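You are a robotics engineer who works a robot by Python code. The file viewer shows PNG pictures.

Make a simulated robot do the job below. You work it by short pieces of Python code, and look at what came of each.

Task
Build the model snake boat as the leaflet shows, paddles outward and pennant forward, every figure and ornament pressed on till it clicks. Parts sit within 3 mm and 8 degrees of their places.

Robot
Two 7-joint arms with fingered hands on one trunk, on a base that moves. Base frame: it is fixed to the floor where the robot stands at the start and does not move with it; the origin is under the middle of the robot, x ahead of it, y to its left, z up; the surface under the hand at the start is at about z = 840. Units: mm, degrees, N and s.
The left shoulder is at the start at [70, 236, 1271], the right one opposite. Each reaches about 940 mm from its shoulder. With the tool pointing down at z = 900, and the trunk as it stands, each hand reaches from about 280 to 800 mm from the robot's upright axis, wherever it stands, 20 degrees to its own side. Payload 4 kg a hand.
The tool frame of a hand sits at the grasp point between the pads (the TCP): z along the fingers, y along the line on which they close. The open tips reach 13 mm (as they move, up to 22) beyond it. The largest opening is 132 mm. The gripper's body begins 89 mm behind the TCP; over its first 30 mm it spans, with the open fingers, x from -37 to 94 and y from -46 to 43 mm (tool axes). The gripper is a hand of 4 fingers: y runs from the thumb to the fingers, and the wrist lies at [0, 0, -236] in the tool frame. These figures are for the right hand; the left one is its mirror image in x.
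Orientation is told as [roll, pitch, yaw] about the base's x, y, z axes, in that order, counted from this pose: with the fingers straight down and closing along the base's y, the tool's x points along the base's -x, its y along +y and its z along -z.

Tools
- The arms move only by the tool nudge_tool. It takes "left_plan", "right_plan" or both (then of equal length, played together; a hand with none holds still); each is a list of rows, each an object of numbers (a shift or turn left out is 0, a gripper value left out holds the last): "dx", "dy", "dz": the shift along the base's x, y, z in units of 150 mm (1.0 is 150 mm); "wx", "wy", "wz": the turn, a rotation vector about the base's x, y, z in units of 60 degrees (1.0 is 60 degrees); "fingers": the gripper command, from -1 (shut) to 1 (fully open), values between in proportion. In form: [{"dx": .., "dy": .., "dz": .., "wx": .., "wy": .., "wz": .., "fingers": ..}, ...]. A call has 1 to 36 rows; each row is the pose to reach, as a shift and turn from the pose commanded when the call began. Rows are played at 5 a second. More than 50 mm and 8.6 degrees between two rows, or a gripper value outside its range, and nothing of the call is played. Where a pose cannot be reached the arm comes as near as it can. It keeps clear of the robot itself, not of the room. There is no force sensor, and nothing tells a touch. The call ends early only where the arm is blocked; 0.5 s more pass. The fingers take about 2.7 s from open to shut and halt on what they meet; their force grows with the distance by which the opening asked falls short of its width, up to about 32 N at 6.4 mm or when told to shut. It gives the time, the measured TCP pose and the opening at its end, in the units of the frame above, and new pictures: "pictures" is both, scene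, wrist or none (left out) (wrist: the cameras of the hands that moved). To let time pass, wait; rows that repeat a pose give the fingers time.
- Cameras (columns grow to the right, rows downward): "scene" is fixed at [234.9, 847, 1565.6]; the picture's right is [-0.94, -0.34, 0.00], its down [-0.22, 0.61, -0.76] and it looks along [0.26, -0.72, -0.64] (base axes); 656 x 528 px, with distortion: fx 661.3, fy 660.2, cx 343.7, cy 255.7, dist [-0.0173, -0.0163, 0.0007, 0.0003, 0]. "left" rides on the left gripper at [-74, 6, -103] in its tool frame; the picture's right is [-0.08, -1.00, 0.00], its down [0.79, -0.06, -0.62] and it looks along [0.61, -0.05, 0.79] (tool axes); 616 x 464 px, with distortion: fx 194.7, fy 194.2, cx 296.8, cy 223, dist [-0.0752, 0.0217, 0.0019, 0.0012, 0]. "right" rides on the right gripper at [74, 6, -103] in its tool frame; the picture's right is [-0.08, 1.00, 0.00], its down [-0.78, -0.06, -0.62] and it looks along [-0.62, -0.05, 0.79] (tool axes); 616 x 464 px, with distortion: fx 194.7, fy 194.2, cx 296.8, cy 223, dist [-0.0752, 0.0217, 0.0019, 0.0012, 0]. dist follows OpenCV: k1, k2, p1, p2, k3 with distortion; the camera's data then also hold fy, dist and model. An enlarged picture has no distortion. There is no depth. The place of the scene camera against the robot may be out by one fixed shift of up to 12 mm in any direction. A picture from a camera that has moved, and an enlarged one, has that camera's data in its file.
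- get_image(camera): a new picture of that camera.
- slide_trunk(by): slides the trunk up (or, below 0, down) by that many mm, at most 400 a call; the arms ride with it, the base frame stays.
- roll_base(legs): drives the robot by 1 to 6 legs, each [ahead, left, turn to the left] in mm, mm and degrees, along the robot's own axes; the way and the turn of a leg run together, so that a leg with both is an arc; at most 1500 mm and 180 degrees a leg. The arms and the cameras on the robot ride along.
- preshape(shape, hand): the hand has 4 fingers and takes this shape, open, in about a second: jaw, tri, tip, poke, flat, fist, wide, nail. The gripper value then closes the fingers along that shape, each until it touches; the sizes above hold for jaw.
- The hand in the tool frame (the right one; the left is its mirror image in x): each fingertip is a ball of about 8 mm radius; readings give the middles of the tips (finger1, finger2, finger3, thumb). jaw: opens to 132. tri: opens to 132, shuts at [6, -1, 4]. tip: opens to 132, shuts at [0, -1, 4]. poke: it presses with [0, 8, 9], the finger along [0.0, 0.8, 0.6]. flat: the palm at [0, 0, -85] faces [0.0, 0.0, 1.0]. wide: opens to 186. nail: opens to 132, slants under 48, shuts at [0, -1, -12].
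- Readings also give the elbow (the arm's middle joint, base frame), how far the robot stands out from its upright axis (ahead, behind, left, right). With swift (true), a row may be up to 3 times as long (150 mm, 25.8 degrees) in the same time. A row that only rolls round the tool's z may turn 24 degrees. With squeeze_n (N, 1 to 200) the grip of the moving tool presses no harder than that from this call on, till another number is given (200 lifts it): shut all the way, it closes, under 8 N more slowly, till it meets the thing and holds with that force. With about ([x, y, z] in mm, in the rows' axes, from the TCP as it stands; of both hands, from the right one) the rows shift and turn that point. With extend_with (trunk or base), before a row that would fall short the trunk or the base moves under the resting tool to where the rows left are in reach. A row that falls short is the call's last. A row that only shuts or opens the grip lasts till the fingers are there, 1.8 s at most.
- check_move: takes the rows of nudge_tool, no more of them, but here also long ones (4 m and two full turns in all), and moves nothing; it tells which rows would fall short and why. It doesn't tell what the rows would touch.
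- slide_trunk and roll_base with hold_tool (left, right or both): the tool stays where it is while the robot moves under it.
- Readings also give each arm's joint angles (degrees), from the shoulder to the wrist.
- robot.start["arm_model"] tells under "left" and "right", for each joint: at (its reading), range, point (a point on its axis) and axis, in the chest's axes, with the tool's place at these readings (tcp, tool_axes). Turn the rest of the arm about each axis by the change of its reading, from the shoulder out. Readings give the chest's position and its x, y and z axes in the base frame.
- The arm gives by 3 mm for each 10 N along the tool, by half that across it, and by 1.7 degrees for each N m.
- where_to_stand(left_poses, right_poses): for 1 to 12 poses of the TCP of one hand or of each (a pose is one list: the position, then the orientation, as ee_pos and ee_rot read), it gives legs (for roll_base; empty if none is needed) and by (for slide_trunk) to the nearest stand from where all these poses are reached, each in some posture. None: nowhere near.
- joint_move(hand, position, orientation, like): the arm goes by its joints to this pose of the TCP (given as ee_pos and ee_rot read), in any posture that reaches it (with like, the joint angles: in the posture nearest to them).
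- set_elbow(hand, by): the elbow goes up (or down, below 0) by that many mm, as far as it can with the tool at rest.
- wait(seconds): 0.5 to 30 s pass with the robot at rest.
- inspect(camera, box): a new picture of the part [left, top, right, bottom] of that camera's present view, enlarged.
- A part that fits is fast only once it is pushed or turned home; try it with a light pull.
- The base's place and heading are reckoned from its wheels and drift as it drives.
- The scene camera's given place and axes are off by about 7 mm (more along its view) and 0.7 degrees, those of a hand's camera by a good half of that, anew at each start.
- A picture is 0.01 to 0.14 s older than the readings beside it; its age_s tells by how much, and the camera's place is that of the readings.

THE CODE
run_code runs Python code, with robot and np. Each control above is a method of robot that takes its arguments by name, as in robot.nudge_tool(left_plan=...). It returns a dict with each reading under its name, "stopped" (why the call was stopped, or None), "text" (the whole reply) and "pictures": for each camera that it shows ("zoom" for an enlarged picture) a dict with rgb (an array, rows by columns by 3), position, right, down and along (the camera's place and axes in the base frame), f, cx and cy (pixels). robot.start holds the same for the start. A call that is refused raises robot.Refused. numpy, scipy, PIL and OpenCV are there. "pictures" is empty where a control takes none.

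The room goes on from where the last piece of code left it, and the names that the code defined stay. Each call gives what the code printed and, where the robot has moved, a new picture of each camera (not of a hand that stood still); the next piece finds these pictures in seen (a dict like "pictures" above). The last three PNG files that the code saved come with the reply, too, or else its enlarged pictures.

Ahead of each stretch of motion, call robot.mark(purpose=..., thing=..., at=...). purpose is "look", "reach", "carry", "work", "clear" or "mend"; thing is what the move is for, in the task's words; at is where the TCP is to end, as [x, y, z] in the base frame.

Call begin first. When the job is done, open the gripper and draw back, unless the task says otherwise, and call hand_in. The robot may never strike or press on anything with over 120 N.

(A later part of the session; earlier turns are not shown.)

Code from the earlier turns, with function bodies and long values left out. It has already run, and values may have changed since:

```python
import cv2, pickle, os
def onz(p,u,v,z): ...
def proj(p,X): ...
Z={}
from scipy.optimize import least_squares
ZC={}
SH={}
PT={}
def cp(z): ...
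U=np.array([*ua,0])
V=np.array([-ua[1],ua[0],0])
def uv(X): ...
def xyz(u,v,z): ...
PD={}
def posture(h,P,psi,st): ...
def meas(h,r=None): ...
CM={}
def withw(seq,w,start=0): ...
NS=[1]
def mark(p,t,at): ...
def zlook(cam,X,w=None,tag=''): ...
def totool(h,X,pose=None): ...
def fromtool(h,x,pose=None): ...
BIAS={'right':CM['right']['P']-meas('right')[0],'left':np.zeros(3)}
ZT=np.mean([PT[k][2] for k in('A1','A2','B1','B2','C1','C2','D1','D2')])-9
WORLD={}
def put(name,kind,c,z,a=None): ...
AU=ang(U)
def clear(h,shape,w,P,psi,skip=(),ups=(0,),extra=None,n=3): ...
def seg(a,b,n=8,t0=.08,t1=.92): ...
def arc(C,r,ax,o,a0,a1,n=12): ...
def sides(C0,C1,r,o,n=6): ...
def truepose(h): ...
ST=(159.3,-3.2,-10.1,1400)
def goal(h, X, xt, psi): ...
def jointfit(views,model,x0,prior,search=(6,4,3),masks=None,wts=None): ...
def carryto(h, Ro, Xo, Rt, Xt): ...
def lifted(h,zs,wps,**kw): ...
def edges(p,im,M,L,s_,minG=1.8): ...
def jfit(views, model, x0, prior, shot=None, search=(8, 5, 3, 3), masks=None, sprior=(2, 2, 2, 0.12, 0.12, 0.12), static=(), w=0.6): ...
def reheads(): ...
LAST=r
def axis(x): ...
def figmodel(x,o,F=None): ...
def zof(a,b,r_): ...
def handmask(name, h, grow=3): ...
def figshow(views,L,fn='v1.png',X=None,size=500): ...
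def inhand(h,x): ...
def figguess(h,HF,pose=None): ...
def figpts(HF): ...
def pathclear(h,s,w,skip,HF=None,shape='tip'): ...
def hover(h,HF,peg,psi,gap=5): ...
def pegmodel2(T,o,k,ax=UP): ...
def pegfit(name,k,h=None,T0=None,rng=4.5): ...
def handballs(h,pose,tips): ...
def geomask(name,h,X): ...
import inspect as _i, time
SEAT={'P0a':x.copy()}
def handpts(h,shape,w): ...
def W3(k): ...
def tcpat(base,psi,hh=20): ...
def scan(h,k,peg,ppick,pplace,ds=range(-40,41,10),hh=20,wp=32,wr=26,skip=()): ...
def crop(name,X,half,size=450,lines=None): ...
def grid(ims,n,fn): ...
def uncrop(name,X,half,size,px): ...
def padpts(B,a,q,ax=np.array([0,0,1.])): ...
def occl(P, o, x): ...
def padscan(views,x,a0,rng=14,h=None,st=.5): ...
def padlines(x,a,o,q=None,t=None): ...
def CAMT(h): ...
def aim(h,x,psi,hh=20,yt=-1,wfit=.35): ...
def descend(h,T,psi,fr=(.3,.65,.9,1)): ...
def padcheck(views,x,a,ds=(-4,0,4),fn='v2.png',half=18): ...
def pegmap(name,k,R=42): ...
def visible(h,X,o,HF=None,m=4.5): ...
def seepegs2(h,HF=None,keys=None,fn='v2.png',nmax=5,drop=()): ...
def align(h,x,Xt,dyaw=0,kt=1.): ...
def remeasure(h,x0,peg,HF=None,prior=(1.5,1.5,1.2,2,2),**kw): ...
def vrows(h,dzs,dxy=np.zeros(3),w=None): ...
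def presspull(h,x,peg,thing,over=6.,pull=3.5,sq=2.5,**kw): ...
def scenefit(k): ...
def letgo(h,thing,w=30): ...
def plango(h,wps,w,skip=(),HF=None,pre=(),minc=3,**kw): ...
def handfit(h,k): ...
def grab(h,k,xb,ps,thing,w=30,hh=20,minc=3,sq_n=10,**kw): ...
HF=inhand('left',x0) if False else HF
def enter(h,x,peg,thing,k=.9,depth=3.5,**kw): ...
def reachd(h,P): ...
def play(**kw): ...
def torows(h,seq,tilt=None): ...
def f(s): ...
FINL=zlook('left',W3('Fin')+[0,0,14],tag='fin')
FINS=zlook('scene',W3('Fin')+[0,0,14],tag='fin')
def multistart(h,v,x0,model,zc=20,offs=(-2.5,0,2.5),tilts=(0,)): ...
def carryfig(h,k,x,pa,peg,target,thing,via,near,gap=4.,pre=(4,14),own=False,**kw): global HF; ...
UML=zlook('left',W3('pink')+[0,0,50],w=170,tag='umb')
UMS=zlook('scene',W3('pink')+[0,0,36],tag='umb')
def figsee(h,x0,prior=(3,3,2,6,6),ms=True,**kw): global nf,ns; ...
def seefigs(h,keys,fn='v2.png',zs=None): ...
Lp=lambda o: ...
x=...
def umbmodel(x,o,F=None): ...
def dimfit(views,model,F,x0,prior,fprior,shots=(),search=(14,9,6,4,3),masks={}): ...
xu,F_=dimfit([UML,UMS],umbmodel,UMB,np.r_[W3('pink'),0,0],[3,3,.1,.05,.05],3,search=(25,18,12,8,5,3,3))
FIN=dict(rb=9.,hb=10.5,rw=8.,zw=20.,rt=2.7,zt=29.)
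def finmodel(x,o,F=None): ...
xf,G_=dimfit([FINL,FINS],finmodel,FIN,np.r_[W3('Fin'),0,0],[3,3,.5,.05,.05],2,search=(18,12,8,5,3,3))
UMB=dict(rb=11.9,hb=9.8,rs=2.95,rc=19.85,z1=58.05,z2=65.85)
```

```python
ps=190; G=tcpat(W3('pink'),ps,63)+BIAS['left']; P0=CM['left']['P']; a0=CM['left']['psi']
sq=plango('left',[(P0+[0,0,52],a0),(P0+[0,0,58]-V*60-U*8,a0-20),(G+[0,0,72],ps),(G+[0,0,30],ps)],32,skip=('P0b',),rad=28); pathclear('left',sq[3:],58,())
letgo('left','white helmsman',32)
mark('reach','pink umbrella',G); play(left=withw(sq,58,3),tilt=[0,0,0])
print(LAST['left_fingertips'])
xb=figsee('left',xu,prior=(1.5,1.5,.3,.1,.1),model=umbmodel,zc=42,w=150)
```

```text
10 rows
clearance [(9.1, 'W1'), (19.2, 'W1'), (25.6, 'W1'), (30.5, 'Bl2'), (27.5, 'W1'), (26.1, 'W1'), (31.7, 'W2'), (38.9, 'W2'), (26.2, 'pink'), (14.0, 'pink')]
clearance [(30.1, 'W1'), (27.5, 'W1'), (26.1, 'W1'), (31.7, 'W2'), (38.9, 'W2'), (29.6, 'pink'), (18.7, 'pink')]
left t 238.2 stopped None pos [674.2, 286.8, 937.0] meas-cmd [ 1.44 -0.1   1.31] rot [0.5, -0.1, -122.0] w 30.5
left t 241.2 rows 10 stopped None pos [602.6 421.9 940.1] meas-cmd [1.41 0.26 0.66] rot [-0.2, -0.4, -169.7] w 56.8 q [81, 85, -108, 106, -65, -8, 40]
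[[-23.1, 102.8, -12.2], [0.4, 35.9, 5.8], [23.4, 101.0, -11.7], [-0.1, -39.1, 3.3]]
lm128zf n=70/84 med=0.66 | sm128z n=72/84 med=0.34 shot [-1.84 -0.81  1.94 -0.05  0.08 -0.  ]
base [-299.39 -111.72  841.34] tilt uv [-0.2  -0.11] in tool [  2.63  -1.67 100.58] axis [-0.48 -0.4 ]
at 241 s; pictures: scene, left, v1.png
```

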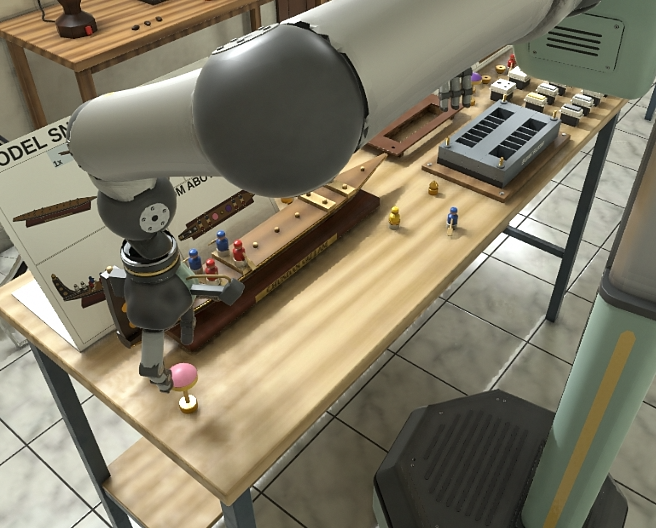

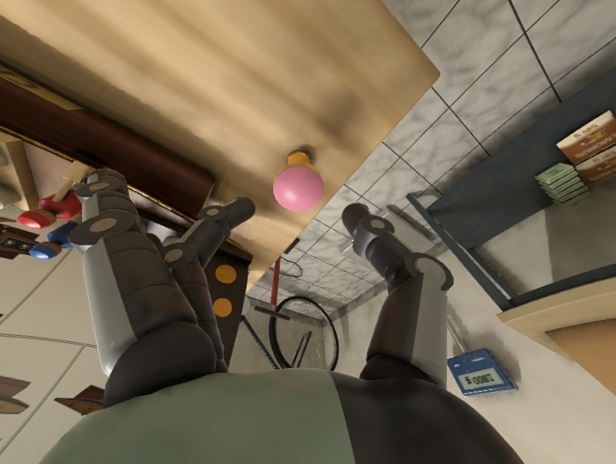

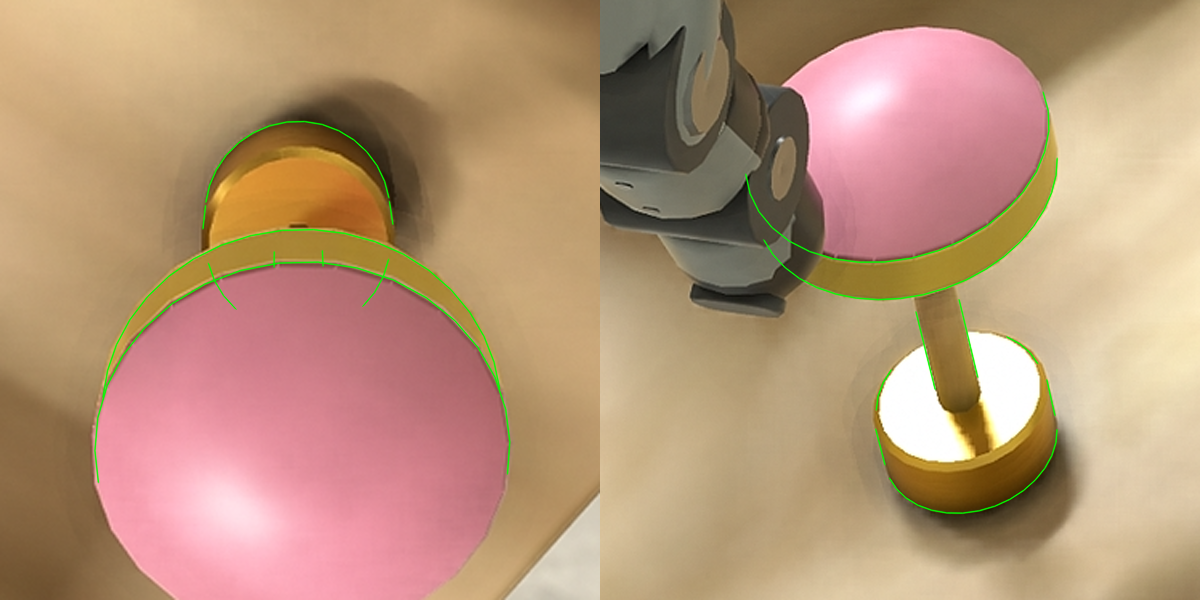

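```python
def umbmodel(x,o,F=None):
    F=F or UMB; B=x[:3]; ax=axis(x); P=lambda z:B+ax*z
    L=[arc(P(0),F['rb'],ax,o,-80,80,20)]+[arc(P(F['z1']),F['rc'],ax,o,-80,80,20),arc(P(F['z2']),F['rc'],ax,o,-95,95,20)]
    if np.linalg.norm(o-B)<330: return L+[arc(P(F['hb']),F['rb'],ax,o,s*70,s*85,3) for s in(1,-1)]
    return L+sides(P(0),P(F['hb']),F['rb'],o,5)+[arc(P(F['hb']+.4),F['rb']-.5,ax,o,100,135,4),arc(P(F['hb']+.4),F['rb']-.5,ax,o,225,260,4)]+sides(P(F['hb']+2),P(36),F['rs'],o,6)
UK=dict(model=umbmodel,zc=45)
xb=figsee('left',xb,prior=(1.5,1.5,.3,.1,.1),new=False,**UK)
def aimu(h,x,psi,hh,wfit=.4,yt=-1):
    X=x[:3]+axis(x)*hh; P,R=truepose(h); p=totool(h,X,(P,R)); zr=p[2]+(0.6*meas(h)[0][2]+0.4*(CM[h]['P'][2]-BIAS[h][2]*.5)-P[2]); zt=wfit*p[2]+(1-wfit)*zr
    c=CAMT(h); p2=c+(p-c)*(zt-c[2])/(p[2]-c[2]); print('in tool',p,'->',p2); return goal(h,fromtool(h,p2,(P,R)),[0,yt,4.3],psi)
T,a=aimu('left',xb,ps,62.5,yt=-1.3); sq=descend('left',T,a); assert pathclear('left',sq,57,('pink',))>3
mark('reach','pink umbrella',T); play(left=sq,quiet=True); play(left=[(T,a,0)],squeeze_n=10); print(LAST['left_fingertips'])
x=figsee('left',xb,prior=(1.5,1.5,.3,3,3),w=150,**UK)
```

```text
lm128zf n=63/66 med=1.01 | sm128z n=78/90 med=0.33 shot [ 4.25  1.62  3.79 -1.03  2.49  0.  ]
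base [-299.33 -111.65  841.3 ] tilt uv [-0.23 -0.13] in tool [ 5.27 -2.16 99.23] axis [-3.03  0.1 ]
in tool [ 1.97 -2.05 36.82] -> [ 1.64 -2.01 36.22]
clearance [(28.2, 'W2'), (26.5, 'hull2'), (21.8, 'hull2'), (20.2, 'hull2')]
left t 244.8 rows 1 stopped None pos [603.1 422.1 908.2] meas-cmd [2.28 0.03 0.72] rot [-0.2, 0.1, -170.3] w 35.2 q [77, 83, -109, 104, -59, -9, 38]
[[-22.5, 83.2, 1.8], [0.7, 24.0, 5.5], [23.7, 80.2, 3.2], [-0.6, -28.3, 3.2]]
lm130zf n=57/66 med=0.36 | sm130z n=72/90 med=0.25 shot [ 1.51 -0.49 -0.13 -0.01  0.19 -0.  ]
base [-299.47 -111.96  841.29] tilt uv [ 0.08 -0.31] in tool [-2.   -1.93 66.55] axis [-0.4 -0.3]
at 245 s; pictures: scene, left, v1.png
```

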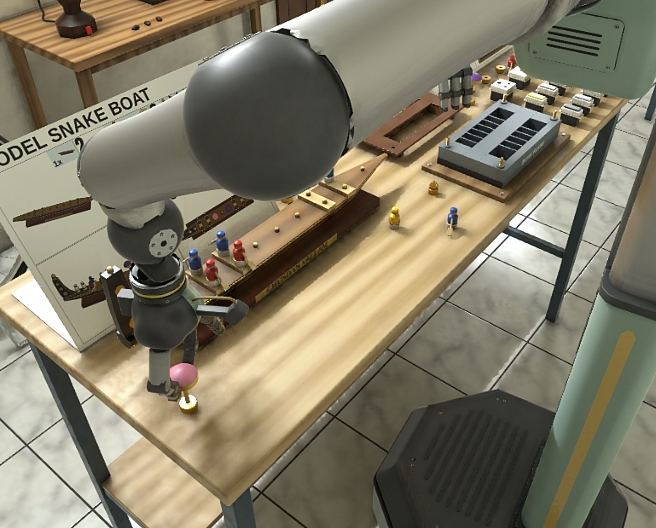

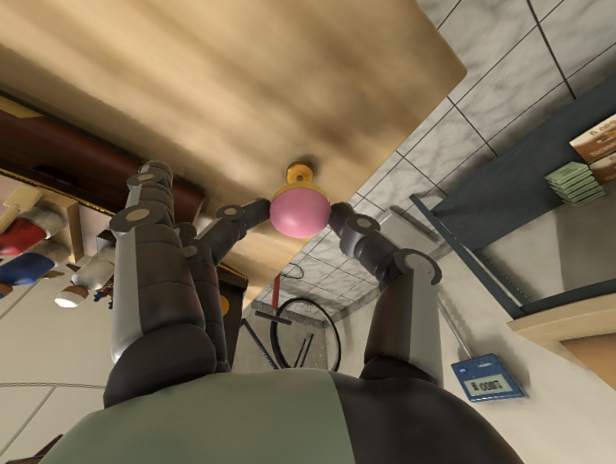

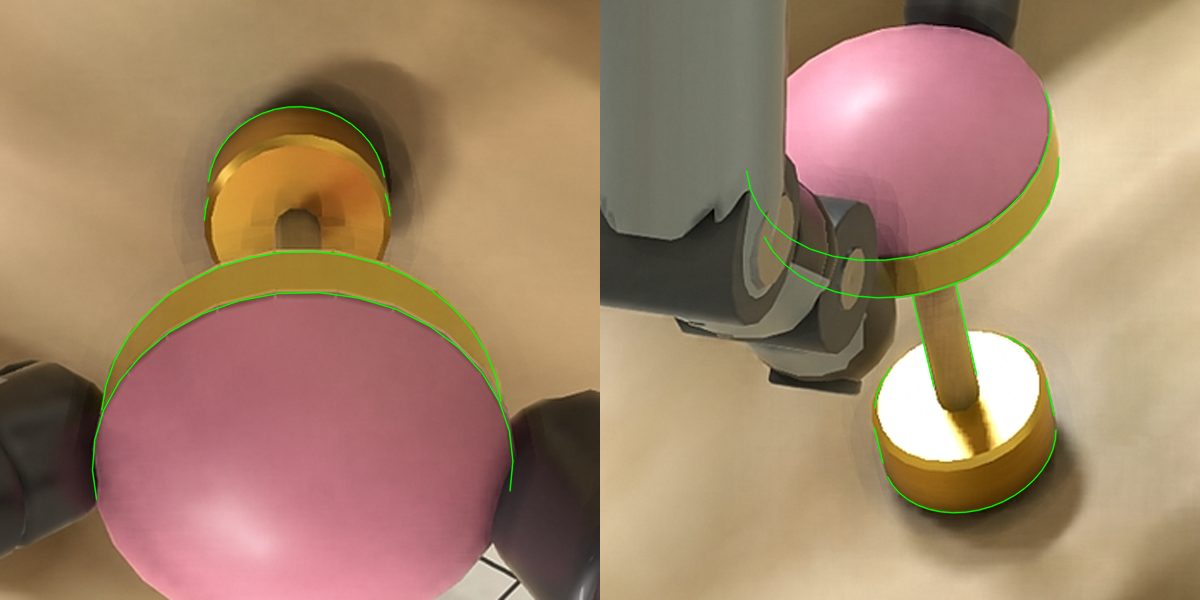

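```python
src=_i.getsource(jfit)
src=src.replace("return np.r_[np.concatenate(r),(y[:n]-x0)/prior,y[n:]/sprior]","r=np.concatenate(r); fs=max(.9,S_/4); r=np.sign(r)*fs*np.sqrt(np.log1p((r/fs)**2)); return np.r_[r,(y[:n]-x0)/prior,y[n:]/sprior]").replace("loss='cauchy',f_scale=max(.9,S_/4),","")
assert 'log1p' in src and 'cauchy' not in src
_jfit_old=jfit; exec(src)
x=figsee('left',x,prior=(1.5,1.5,.3,3,3),new=False,**UK)
def carryobj(h,k,x,peg,psi,thing,via,gap=4.,pre=(4,14),w=18,r=9.5,hgt=42,pfix=None,**kw):
    global HF
    HF=inhand(h,x); HF['r']=r; HF['h']=hgt
    if pfix is not None: HF['p']=(HF['p']+np.array(pfix))/2
    H=hover(h,HF,peg,psi,gap)+BIAS[h]
    WORLD.pop(k,None); sq=plango(h,via(CM[h]['P'].copy(),CM[h]['psi'],H,psi)+[(H,psi)],w,skip=(peg,),HF=HF,pre=pre)
    mark('carry',thing,H); play(**{h:sq})
def seeobj(h,peg,prior=(2,2,1.5,3,3),**kw):
    x=figsee(h,figguess(h,HF,truepose(h)),prior=prior,**kw); print('off peg uv',np.array([(x[:3]-PT[peg])@U,(x[:3]-PT[peg])@V,x[2]-PT[peg][2]])); return x
carryobj('left','pink',x,'Ppink',218,'pink umbrella',lambda P0,a0,H,ps:[(P0+[0,0,38]+U*15,a0),(xyz(-90,-100,990),ps-8),(H+[0,0,20]-V*10,ps)],w=36,r=12,hgt=66,gap=4.5,pfix=(0,-2,67))
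seepegs2('left',HF,drop=('Ppink',)); x=seeobj('left','Ppink',w=150,**UK)
```

```text
lm130zf n=57/66 med=0.50 | sm130z n=72/90 med=0.24 shot [ 1.16 -0.52  0.05 -0.    0.08 -0.  ]
base [-299.46 -111.95  841.29] tilt uv [ 0.08 -0.32] in tool [-1.97 -1.93 66.86] axis [-0.3 -0.3]
12 rows
clearance [(22.2, 'hull2'), (28.4, 'W2'), (31.1, 'W1'), (21.1, 'R2'), (9.6, 'R2'), (20.7, 'R1'), (17.7, 'R1'), (36.2, 'R1'), (22.0, 'R1'), (24.8, 'R1'), (24.4, 'hull'), (12.6, 'hull')]
left t 248.4 rows 12 stopped None pos [629.1 151.5 978. ] meas-cmd [0.86 2.06 0.3 ] rot [0.0, -0.2, -141.8] w 35.1 q [92, 48, -113, 116, -70, -8, 115]
joint shift [ 0.3 -0.3 -0.7]
localize lm131 [ 0.36 -0.28 -0.67 -0.01 -0.01  0.05] res {'Pyel': [0.5, -0.7], 'Ppur': [-0.5, 0.5]}
lm131zf n=56/66 med=0.37 | sm131z n=61/90 med=0.39 | pegs [ 0.4 -0.9 -0.2  0.2] shot [ 0.54 -0.14 -0.44 -0.04  0.04  0.03]
base [-50.49   0.47 912.52] tilt uv [ 0.18 -0.38] in tool [-1.02 -1.2  64.97] axis [-0.61 -0.21]
off peg uv [-0.38  0.62  7.04]
at 248 s; pictures: scene, left, v2.png, v1.png
```

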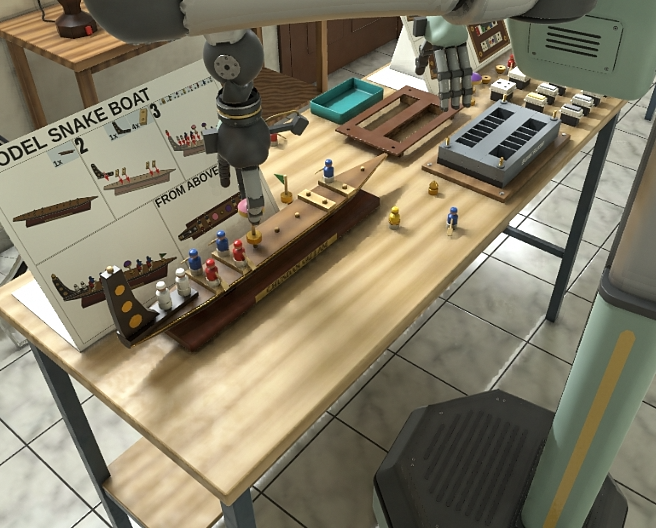

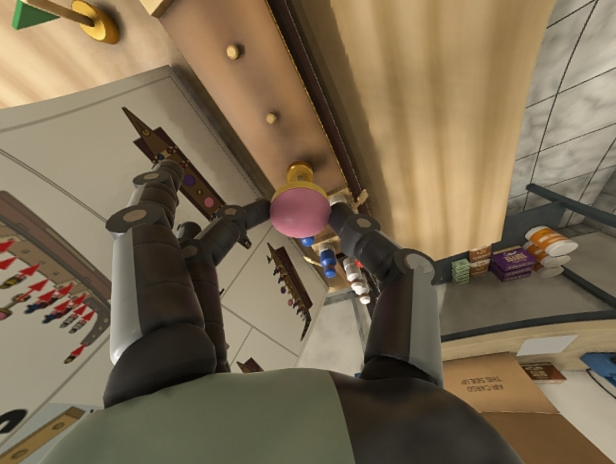

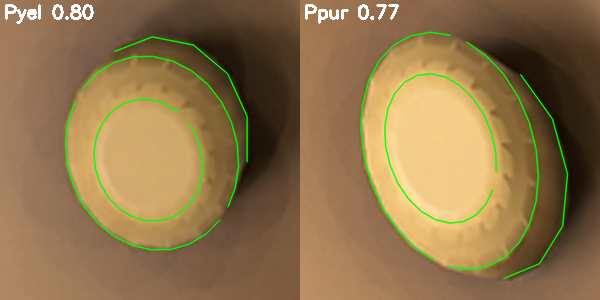

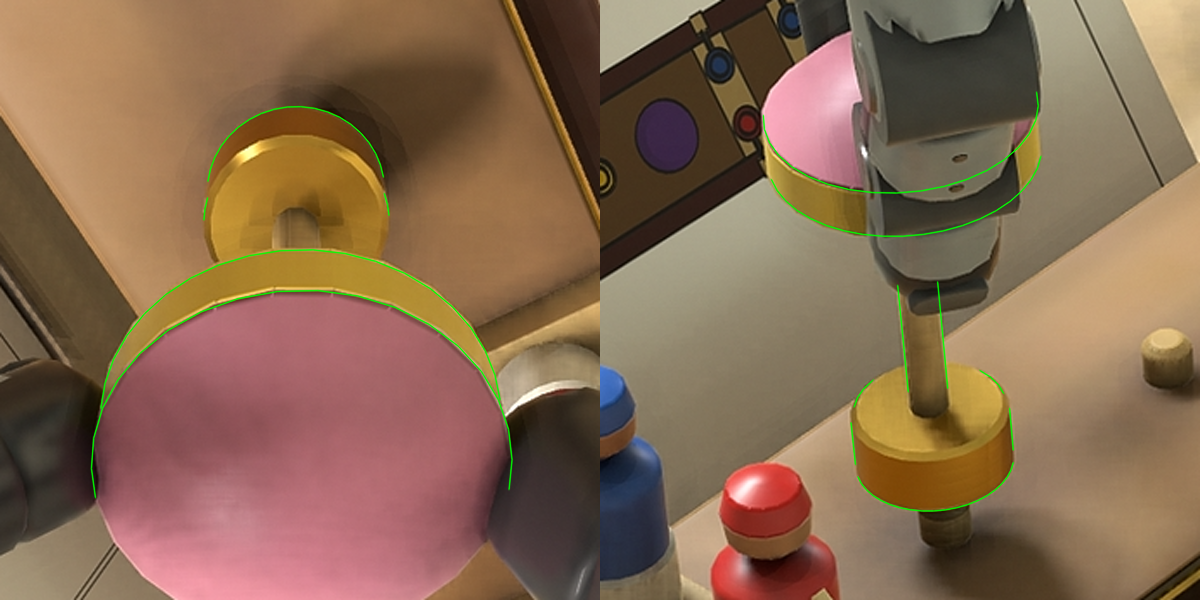

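```python
x=enter('left',x,'Ppink','pink umbrella',k=1.0,w=150,**UK); print(LAST['left_fingertips'])
```

```text
left t 249.5 stopped None pos [627.9, 148.4, 967.8] meas-cmd [ 0.37 -0.88  0.64] rot [0.0, -0.1, -141.8] w 35.1
lm132zf n=54/66 med=0.35 | sm132z n=64/90 med=0.42 shot [-0.02 -0.16  1.01 -0.03  0.05 -0.  ]
base [-50.08   0.2  901.47] tilt uv [ 0.49 -0.19] in tool [ 1.67 -2.56 67.27] axis [-0.67  0.09]
depth 4.0
[[-23.5, 77.8, 3.6], [0.7, 24.0, 5.5], [22.9, 77.0, 4.0], [-0.6, -28.3, 3.2]]
at 250 s; pictures: scene, left, v1.png
```

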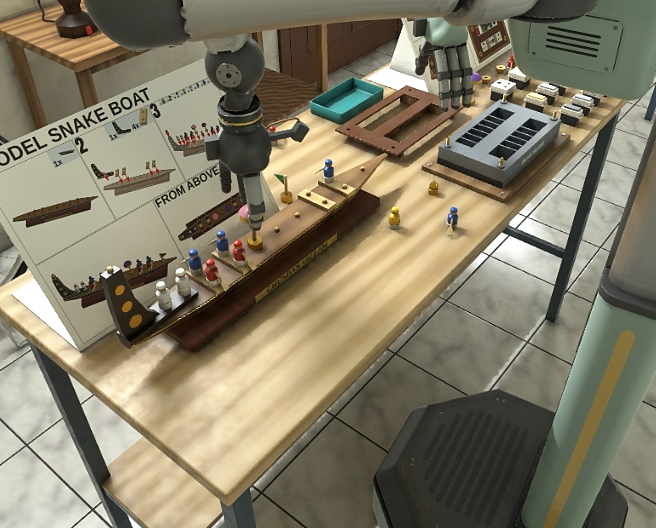

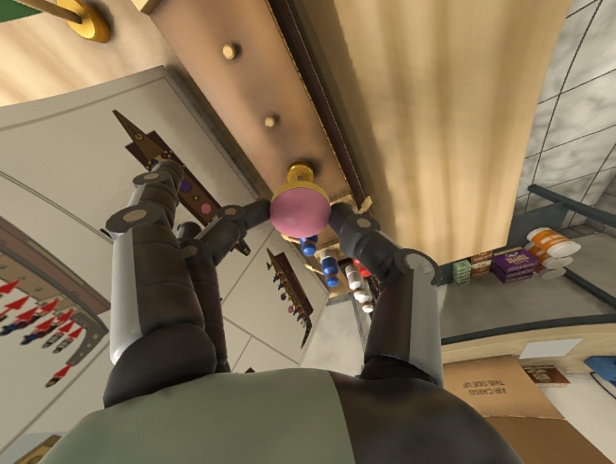

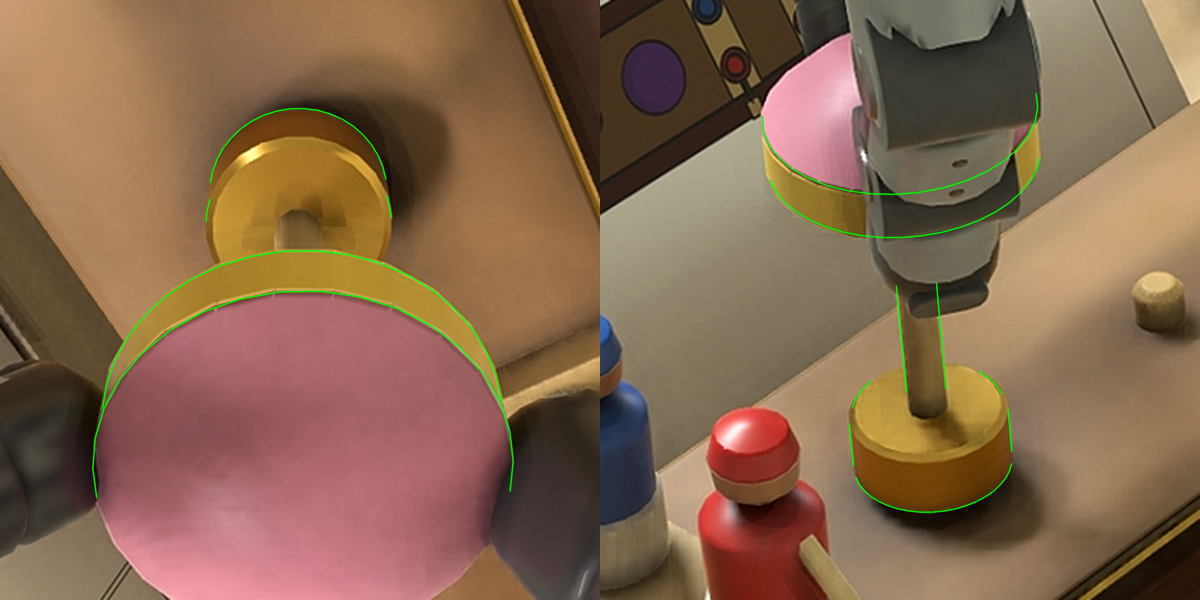

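```python
x=presspull('left',x,'Ppink','pink umbrella',over=5,pull=3.5,w=150,**UK); print(LAST['left_fingertips'])
```

```text
left t 250.5 stopped None pos [629.1, 150.2, 962.2] meas-cmd [1.57 0.92 3.04] rot [0.0, -0.1, -141.9] w 35.9
lm133zf n=55/66 med=0.52 | sm133z n=61/90 med=0.41 shot [ 1.19 -0.07  0.01 -0.03  0.06 -0.  ]
base [-49.88   0.25 898.75] tilt uv [-0.01 -0.26] in tool [-1.51 -2.41 63.38] axis [-0.3  -0.24]
pressed depth 6.7 [[-23.5, 77.8, 3.6], [-0.4, 23.6, 4.7], [22.9, 77.0, 4.0], [-0.6, -28.3, 3.2]]
left t 251.7 stopped None pos [629.0, 150.5, 966.9] meas-cmd [ 1.47  1.22 -0.76] rot [0.0, -0.2, -141.8] w 34.6
lm134zf n=58/66 med=0.43 | sm134z n=64/90 med=0.39 shot [ 1.53 -0.5  -0.67 -0.02  0.04 -0.01]
base [-49.91   0.18 898.78] tilt uv [-0.03 -0.2 ] in tool [-1.56 -2.76 67.4 ] axis [-0.33 -0.19]
pulled: rise 0.03 HOLDS
[[-22.8, 87.6, -2.3], [0.1, 23.8, 5.3], [22.7, 89.1, -2.5], [-0.5, -28.7, 4.0]]
at 252 s; pictures: scene, v3.png, v1.png
```

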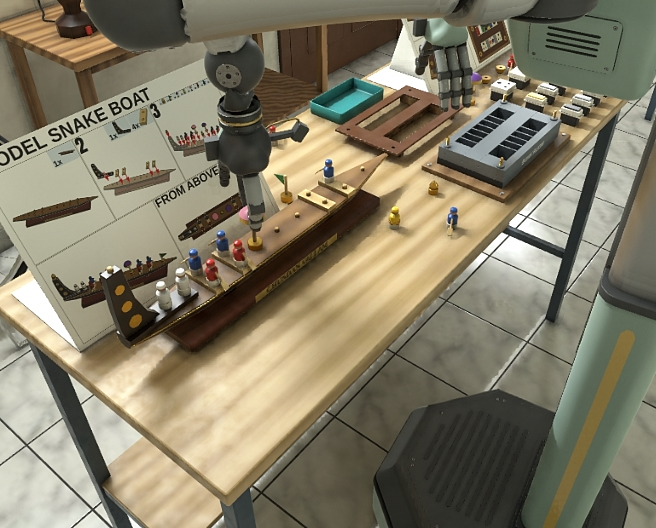

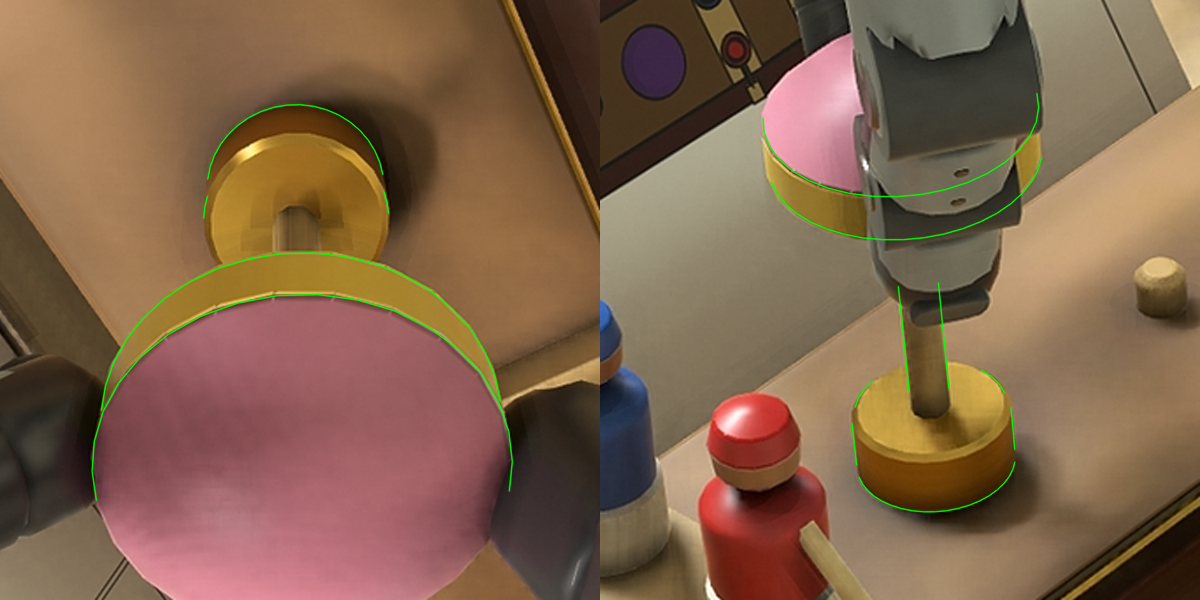

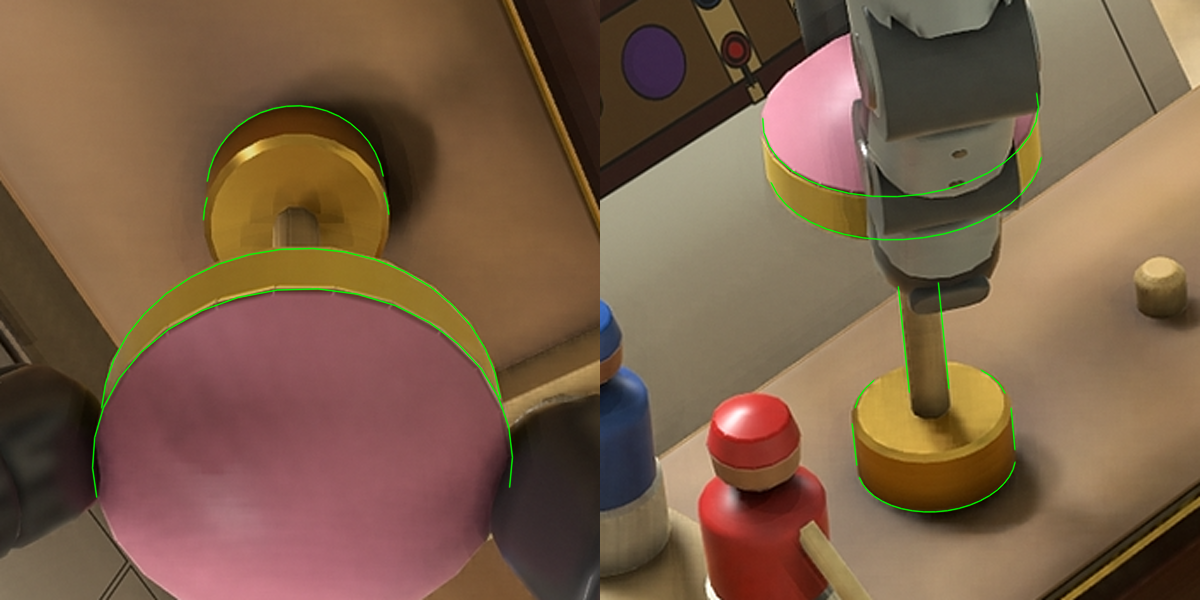

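```python
SEAT['Ppink']=x.copy(); put('pink','umb',PT['Ppink'],898.5)
PT['Pfin']=xyz(-295,0,1024.7); n=zlook('scene',PT['Pfin'],tag='top'); X,px,info,im=pegfit(n,'Pfin',rng=5); print(uv(X),info); PT['Pfin']=X
FIN=dict(rb=9.,hb=10.2,rw=8.2,zw=19.,rt=2.8,zt=29.3)
def finmodel(x,o,F=None):
    F=F or FIN; B=x[:3]; ax=axis(x); P=lambda z:B+ax*z
    d=o-P(F['zw']); el=np.arcsin(d@ax/np.linalg.norm(d)); sl=(FIN['rw']-FIN['rt'])/(FIN['zt']-FIN['zw']); c=-np.tan(el)*sl; L=[]
    if c>-.97:
        t=np.degrees(np.arccos(c)); L=[seg(arc(P(F['zw']),F['rw'],ax,o,s*t,s*t,2)[0],arc(P(F['zt']),F['rt'],ax,o,s*t,s*t,2)[0],6,.25,.85) for s in(1,-1)]
    return [arc(P(0),F['rb'],ax,o,-80,80,18)]+sides(P(0),P(F['hb']),F['rb'],o,5)+[arc(P(F['hb']+.9),F['rb']-.9,ax,o,-70,70,12),arc(P(F['zt']),F['rt'],ax,o,100,260,8)]+[arc(P(F['zw']),F['rw'],ax,o,s*75,s*105,4) for s in(1,-1)]+L
xf,G_=dimfit([FINL,FINS],finmodel,FIN,np.r_[xf[:2],840.6,0,0],[3,3,.4,.05,.05],.8,search=(9,6,4,3,3)); print(uv(xf[:3]),G_)
grid([crop(v,W3('Fin')+[0,0,14],22,500,lines=lambda o:finmodel(xf,o,G_)) for v in(FINL,FINS)]+[crop(n,X,14,500,lines=lambda o:pegmodel2(X,o,'Pfin'))],3,'v2.png')
put('Fin','fin',xf,ZT)
for p_ in range(-40,240,20): print(p_,clear('left','tip',32,tcpat(W3('Fin'),p_,15.5),p_,skip=('Fin',),ups=(0,15,30),n=2),np.round(posture('left',tcpat(W3('Fin'),p_,15.5),p_,ST)[0][6]),np.round(posture('left',tcpat(PT['Pfin'],p_,10),p_,ST)[0]))
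```

```text
[-294.72   -0.28 1024.7 ] sc=0.86 n=56/58 med=0.34 inl=0.86
med 0.45098146175415305 [66, 59]
[ 322.86 -100.29  840.11] {'rb': 8.93, 'hb': 10.92, 'rw': 8.31, 'zw': 18.19, 'rt': 1.39, 'zt': 29.72}
-40 [(1.7, 'plinth'), (2.7, 'swbox')] -105.0 [ 108.   70. -122.   97.  -74.    4.  176.]
-20 [(2.5, 'swbox'), (11.8, 'swplate')] -85.0 [ 108.   70. -122.   97.  -74.    4. -164.]
0 [(2.3, 'swbox'), (13.2, 'swplate')] -64.0 [ 108.   71. -122.   97.  -74.    4. -144.]
20 [(-5.9, 'Bl4'), (8.8, 'swbox')] -44.0 [ 108.   71. -122.   97.  -74.    4. -124.]
40 [(-5.5, 'Bl4'), (22.2, 'swbox')] -24.0 [ 108.   71. -122.   97.  -74.    4. -104.]
60 [(13.2, 'Bl4'), (30.1, 'swplate')] -4.0 [ 108.   71. -122.   97.  -74.    4.  -84.]
80 [(4.1, 'swplate'), (16.3, 'swbox')] 16.0 [ 108.   71. -122.   97.  -74.    4.  -64.]
100 [(-13.2, 'swbox'), (-3.6, 'swplate')] 36.0 [ 108.   71. -122.   97.  -74.    4.  -44.]
120 [(-32.2, 'swbox'), (-3.6, 'swplate')] 55.0 [ 108.   71. -122.   97.  -74.    4.  -24.]
140 [(-32.4, 'swbox'), (-3.6, 'swplate')] 75.0 [ 108.   70. -122.   97.  -74.    4.   -4.]
160 [(-32.2, 'swbox'), (-3.6, 'swplate')] 95.0 [ 108.   70. -122.   97.  -74.    4.   16.]
180 [(-32.1, 'swbox'), (-3.6, 'swplate')] 115.0 [ 108.   70. -122.   97.  -74.    4.   36.]
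200 [(-19.1, 'swbox'), (-3.6, 'swplate')] 135.0 [ 108.   70. -122.   97.  -74.    4.   56.]
220 [(-3.6, 'swplate'), (-1.1, 'swbox')] 155.0 [ 108.   70. -122.   97.  -74.    4.   76.]
at 252 s; pictures: v2.png
```

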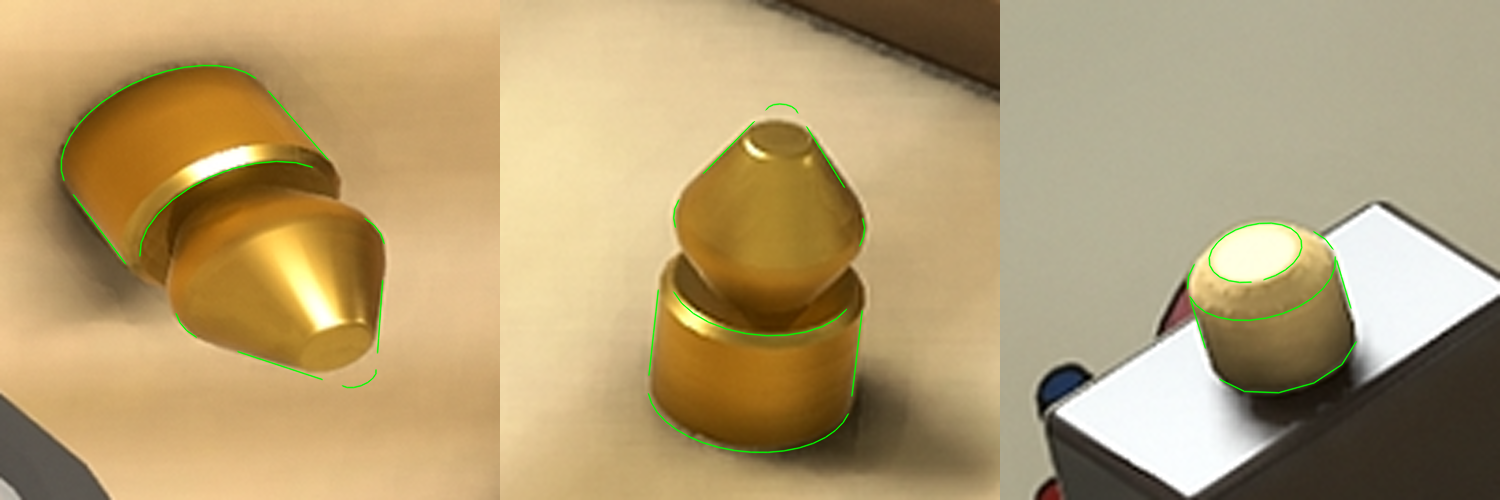

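```python
FIN=dict(rb=8.95,hb=10.6,rw=8.3,zw=18.2,rt=2.9,zt=26.6)
xf,G_=dimfit([FINL,FINS],finmodel,FIN,xf,[3,3,.4,.05,.05],.6,search=(6,4,3,3)); print(uv(xf[:3]),G_); FIN=G_
x3,v3=scenefit('R3'); a3=padscan([v3],x3,PD['R3'],rng=20)[0]
grid([crop(v,W3('Fin')+[0,0,14],22,500,lines=lambda o:finmodel(xf,o)) for v in(FINL,FINS)]+[crop(v3,x3[:3]+[0,0,20],40,500,lines=lambda o:figmodel(x3,o)+padlines(x3,a3,o))],3,'v2.png')
put('R3','fig',x3,ZT,a3); PD['R3']=a3
scan('right','R3','P4n',a3+180,-18.85,ds=(-30,-20,0,20,30),wr=30)
sc_=cp('sm%d'%NS[0])
for px in((311,103),(340,122),(383,94),(353,82),(336,129),(402,156)): print(px,uv(onz(sc_,*px,850)))
print(posture('right',tcpat(W3('R3'),60),60,ST),posture('right',tcpat(PT['P4n'],-19),-19,ST))
```

```text
med 0.46500172691867847 [67, 67]
[ 322.86 -100.26  840.1 ] {'rb': 8.91, 'hb': 10.91, 'rw': 8.32, 'zw': 18.33, 'rt': 3.34, 'zt': 26.3}
R3 [262.05 255.54 841.34] [-3.27  2.19] sm134zR3 n=55/78 med=0.41 shot [
paddle sm134zR3 -130.5 score 3.1 (median 2.6) n=37
R3 P4n -30 [(70.8, 'leaf'), (96.4, 'frame')] [(12.1, 'C'), (13.4, 'D')]
R3 P4n -20 [(79.9, 'leaf'), (96.7, 'frame')] [(10.8, 'P3f'), (11.3, 'D')]
R3 P4n 0 [(96.1, 'frame'), (100.1, 'plinth')] [(13.2, 'C'), (15.5, 'D')]
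R3 P4n 20 [(72.0, 'frame'), (101.2, 'plinth')] [(12.5, 'C'), (15.3, 'Bl1')]
R3 P4n 30 [(56.7, 'frame'), (100.3, 'plinth')] [(11.2, 'Bl1'), (11.9, 'C')]
(311, 103) [438.08 301.51 850.  ]
(340, 122) [411.18 195.58 850.  ]
(383, 94) [577.61 199.41 850.  ]
(353, 82) [582.83 291.97 850.  ]
(336, 129) [382.07 183.42 850.  ]
(402, 156) [381.48  11.54 850.  ]
(array([  75.05,    2.58, -114.18,   36.79,  -63.01,    9.93,  -30.32]), np.float64(20.990574708494435)) (array([  88.94,    1.16, -117.24,  101.94,  -63.47,   -6.3 ,  108.39]), np.float64(20.534275544475875))
at 252 s; pictures: v2.png
```

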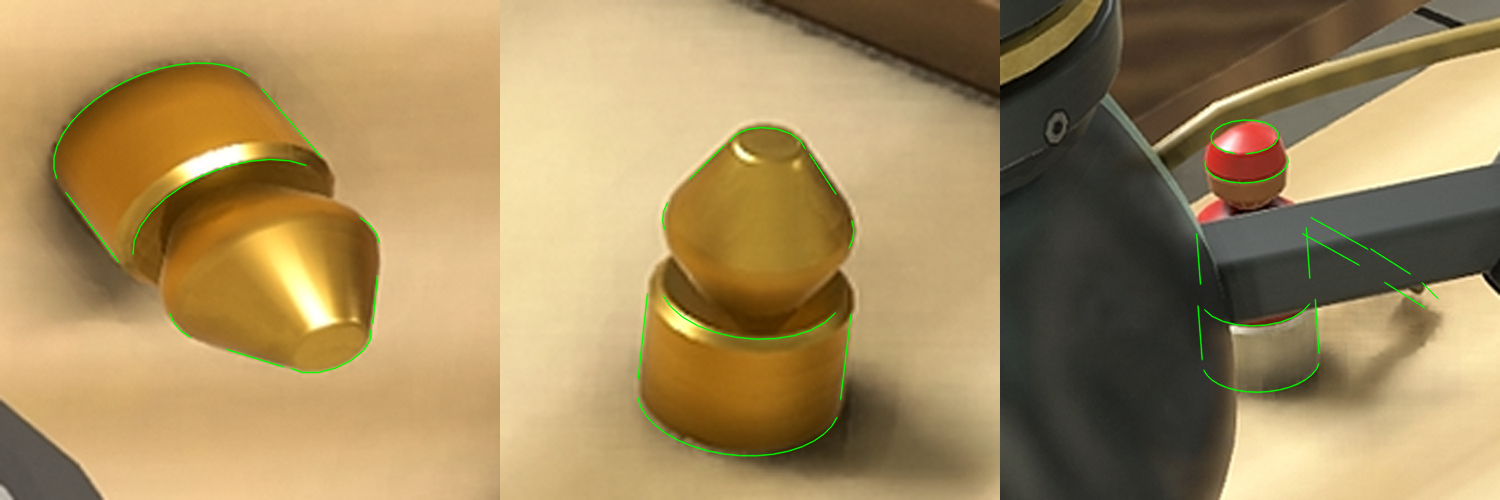

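```python
PD['R3']=-117; WORLD['R3']['a']=-117; put('Fin','fin',xf,840.6)
box_=dict(kind='box',c=xyz(500,247,0)[:2],z=841.,a=AU,size=(95,60),z1=875.); WORLD['tray']=box_
ps=60; G=tcpat(W3('Fin'),ps,15.5)+BIAS['left']; P0=CM['left']['P']; a0=CM['left']['psi']
sl=plango('left',[(P0+[0,0,36],a0),(xyz(60,-55,1000),a0-55),(xyz(300,-97,950),ps+12),(G+[0,0,30],ps)],40,skip=('Ppink','pink'),rad=25)
pathclear('left',sl[:6],56,('Ppink',))
pr=43; GR=tcpat(W3('R3'),pr,20.5)+BIAS['right']
sr=plango('right',[(np.array([640.,-270,990]),41),(GR+[0,0,80],pr),(GR+[0,0,35],pr)],60,vmax=24)
r=robot.preshape(shape='tip',hand='right'); LAST=r; NS[0]+=1
letgo('left','pink umbrella',54)
nl,nr=len(sl),len(sr); print(nl,nr)
sl2=[(q[0],q[1],None if i<5 else 27 if i<nl-4 else 33) for i,q in enumerate(sl)]
sr=sr+[sr[-1]]*max(0,nl-nr); sr2=[(q[0],q[1],27 if i<len(sr)-4 else 33) for i,q in enumerate(sr)]
mark('reach','gold finial',G); play(left=sl2,right=sr2,tilt=[0,0,0],squeeze_n=200)
print(LAST['left_fingertips'],LAST['right_fingertips'])
FK=dict(model=finmodel,zc=13)
xb=figsee('left',xf,prior=(1.5,1.5,.3,.1,.1),**FK)
```

```text
22 rows
clearance [(33.5, 'R1'), (52.7, 'R1'), (62.8, 'R1'), (73.3, 'R1'), (66.9, 'Bl1'), (60.8, 'Bl1'), (53.2, 'Bl1'), (53.6, 'Bl1'), (61.0, 'Bl1'), (75.7, 'Bl1'), (68.2, 'P3n'), (65.5, 'P3n'), (61.6, 'P4n'), (56.8, 'P4n'), (58.3, 'C'), (62.9, 'hull2'), (60.5, 'hull2'), (60.4, 'Bl4'), (54.9, 'Bl4'), (37.8, 'Bl4'), (22.6, 'Bl4'), (18.3, 'Bl4')]
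clearance [(10.9, 'pink'), (23.0, 'pink'), (25.2, 'pink'), (28.9, 'pink'), (34.7, 'pink'), (43.6, 'pink')]
18 rows
clearance [(81.8, 'swbox'), (81.7, 'swbox'), (80.6, 'swbox'), (83.1, 'swbox'), (87.8, 'hull3'), (87.0, 'hull3'), (91.0, 'hull3'), (92.5, 'hull3'), (95.5, 'hull3'), (99.6, 'hull3'), (105.1, 'hull3'), (89.7, 'R3'), (74.2, 'R3'), (62.7, 'R3'), (52.4, 'R3'), (37.1, 'R3'), (27.6, 'R3'), (25.0, 'R3')]
left t 254.3 stopped None pos [628.1, 150.2, 967.9] meas-cmd [ 0.57  0.92 -0.76] rot [0.0, -0.1, -141.9] w 53.5
22 18
left t 259.3 rows 22 stopped None pos [ 409.5 -170.4  891.5] meas-cmd [-0.61 -0.68  0.3 ] rot [0.3, -0.3, 60.1] w 33.3 q [80, -16, -118, 97, -67, -13, 3]
right t 259.3 rows 22 stopped None pos [ 768.1 -226.5  900.6] meas-cmd [-2.06 -0.77  0.46] rot [0.2, -0.1, 42.6] w 31.3 q [85, 5, -124, 51, -58, 17, -1]
[[-23.5, 99.5, -10.7], [-0.1, 24.7, 4.6], [23.0, 103.2, -11.8], [0.5, -26.3, 3.6]] [[23.5, 102.6, -12.8], [0.4, 24.7, 5.5], [-23.4, 100.7, -11.1], [1.1, -26.0, 4.2]]
Traceback (most recent call last):
  File "code174", line 16, in <module>
    xb=figsee('left',xf,prior=(1.5,1.5,.3,.1,.1),**FK)
  File "code160", line 8, in figsee
    xh=multistart(h,nf,x0,model,zc)
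  File "code154", line 7, in multistart
    xx,info=jfit([v],model,xs,np.array([3,3,1.5,4,4.]),masks=M,search=(14,7,3)); n,N=map(int,info.split()[1][2:].split('/')); med=float(info.split()[2][4:]); sc=n/N-med*.3
            ~~~~^^^^^^^^^^^^^^^^^^^^^^^^^^^^^^^^^^^^^^^^^^^^^^^^^^^^^^^^^^^^^^^
ValueError: operands could not be broadcast together with shapes (68,2) (56,2)
at 259 s; pictures: scene, right, left, 884_zoom.png, 886_zoom.png
```

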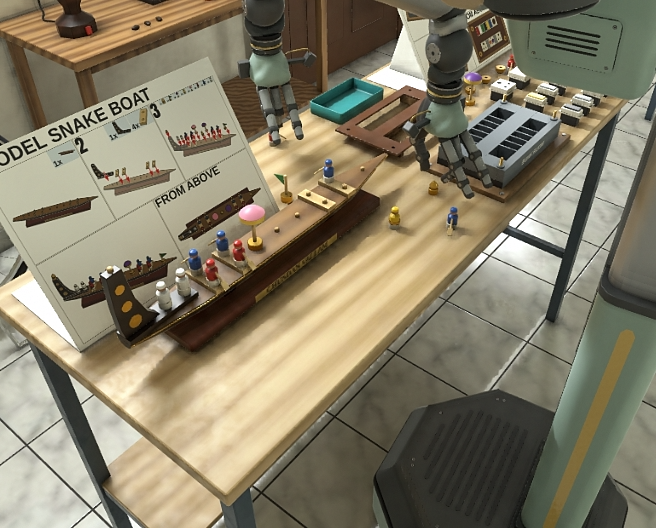

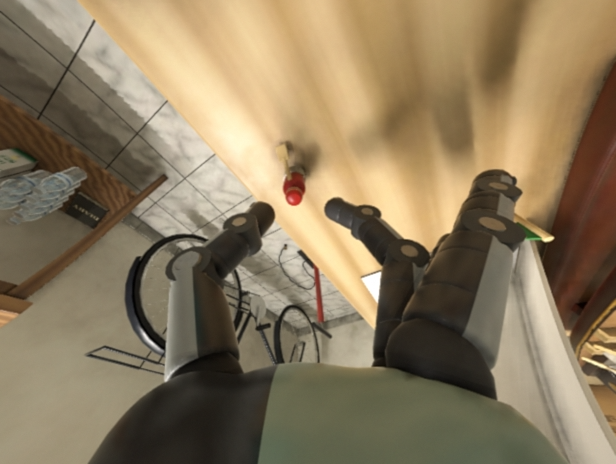

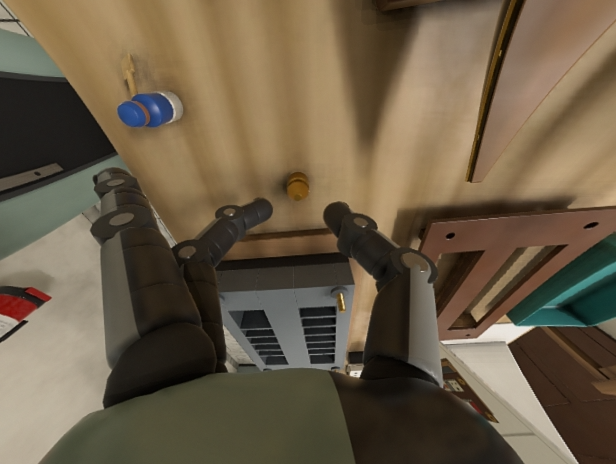

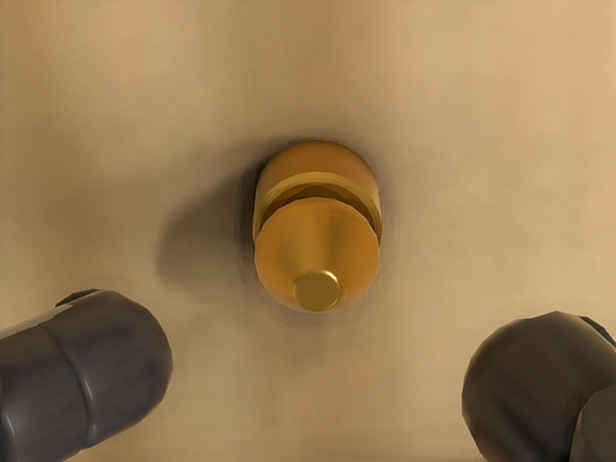

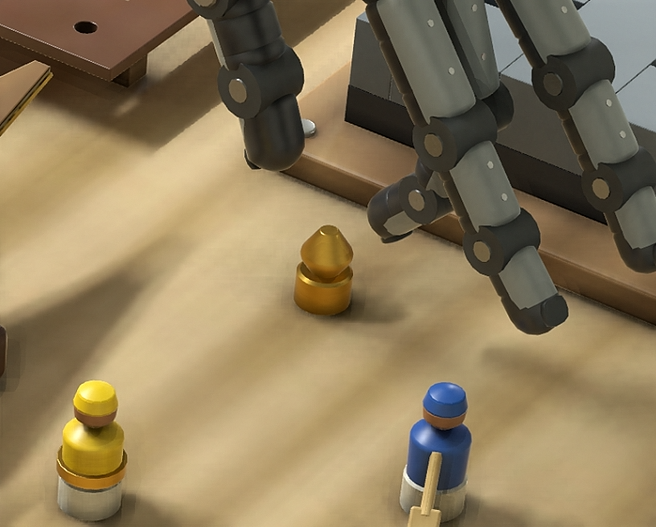

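```python
_finmodel0=finmodel
def finmodel(x,o,F=None):
    F=F or FIN; B=x[:3]; ax=axis(x); P=lambda z:B+ax*z
    if np.linalg.norm(o-B)>215: return _finmodel0(x,o,F)
    return [arc(P(0),F['rb'],ax,o,-80,80,18)]+sides(P(0),P(F['hb']),F['rb'],o,4)+[arc(P(F['hb']+.9),F['rb']-.9,ax,o,-60,60,12),arc(P(F['zw']),F['rw'],ax,o,-115,115,22),arc(P(F['zt']+.5),F['rt']-.5,ax,o,0,335,14)]
FK=dict(model=finmodel,zc=13)
xb=figsee('left',xf,prior=(1.5,1.5,.3,.1,.1),new=False,**FK)
xy,v=handfit('left','Bl4'); padscan([v],xy,PD['Bl4'])
```

```text
lm137zf n=72/74 med=0.73 | sm137z n=68/68 med=0.21 shot [-0.76 -0.27 -1.18  0.   -0.   -0.  ]
base [ 323.81 -100.07  840.18] tilt uv [-1.22  0.29] in tool [-1.52 -2.58 50.14] axis [-1.56  0.24]
Bl4 [ 254.21 -182.66  840.18] in tool [-54.    91.81  50.9 ] lm137zBl4 n=76/78 med=0.79 shot 
paddle lm137zBl4 97.8 score 4.6 (median 2.8) n=22
at 259 s; pictures: v1.png
```

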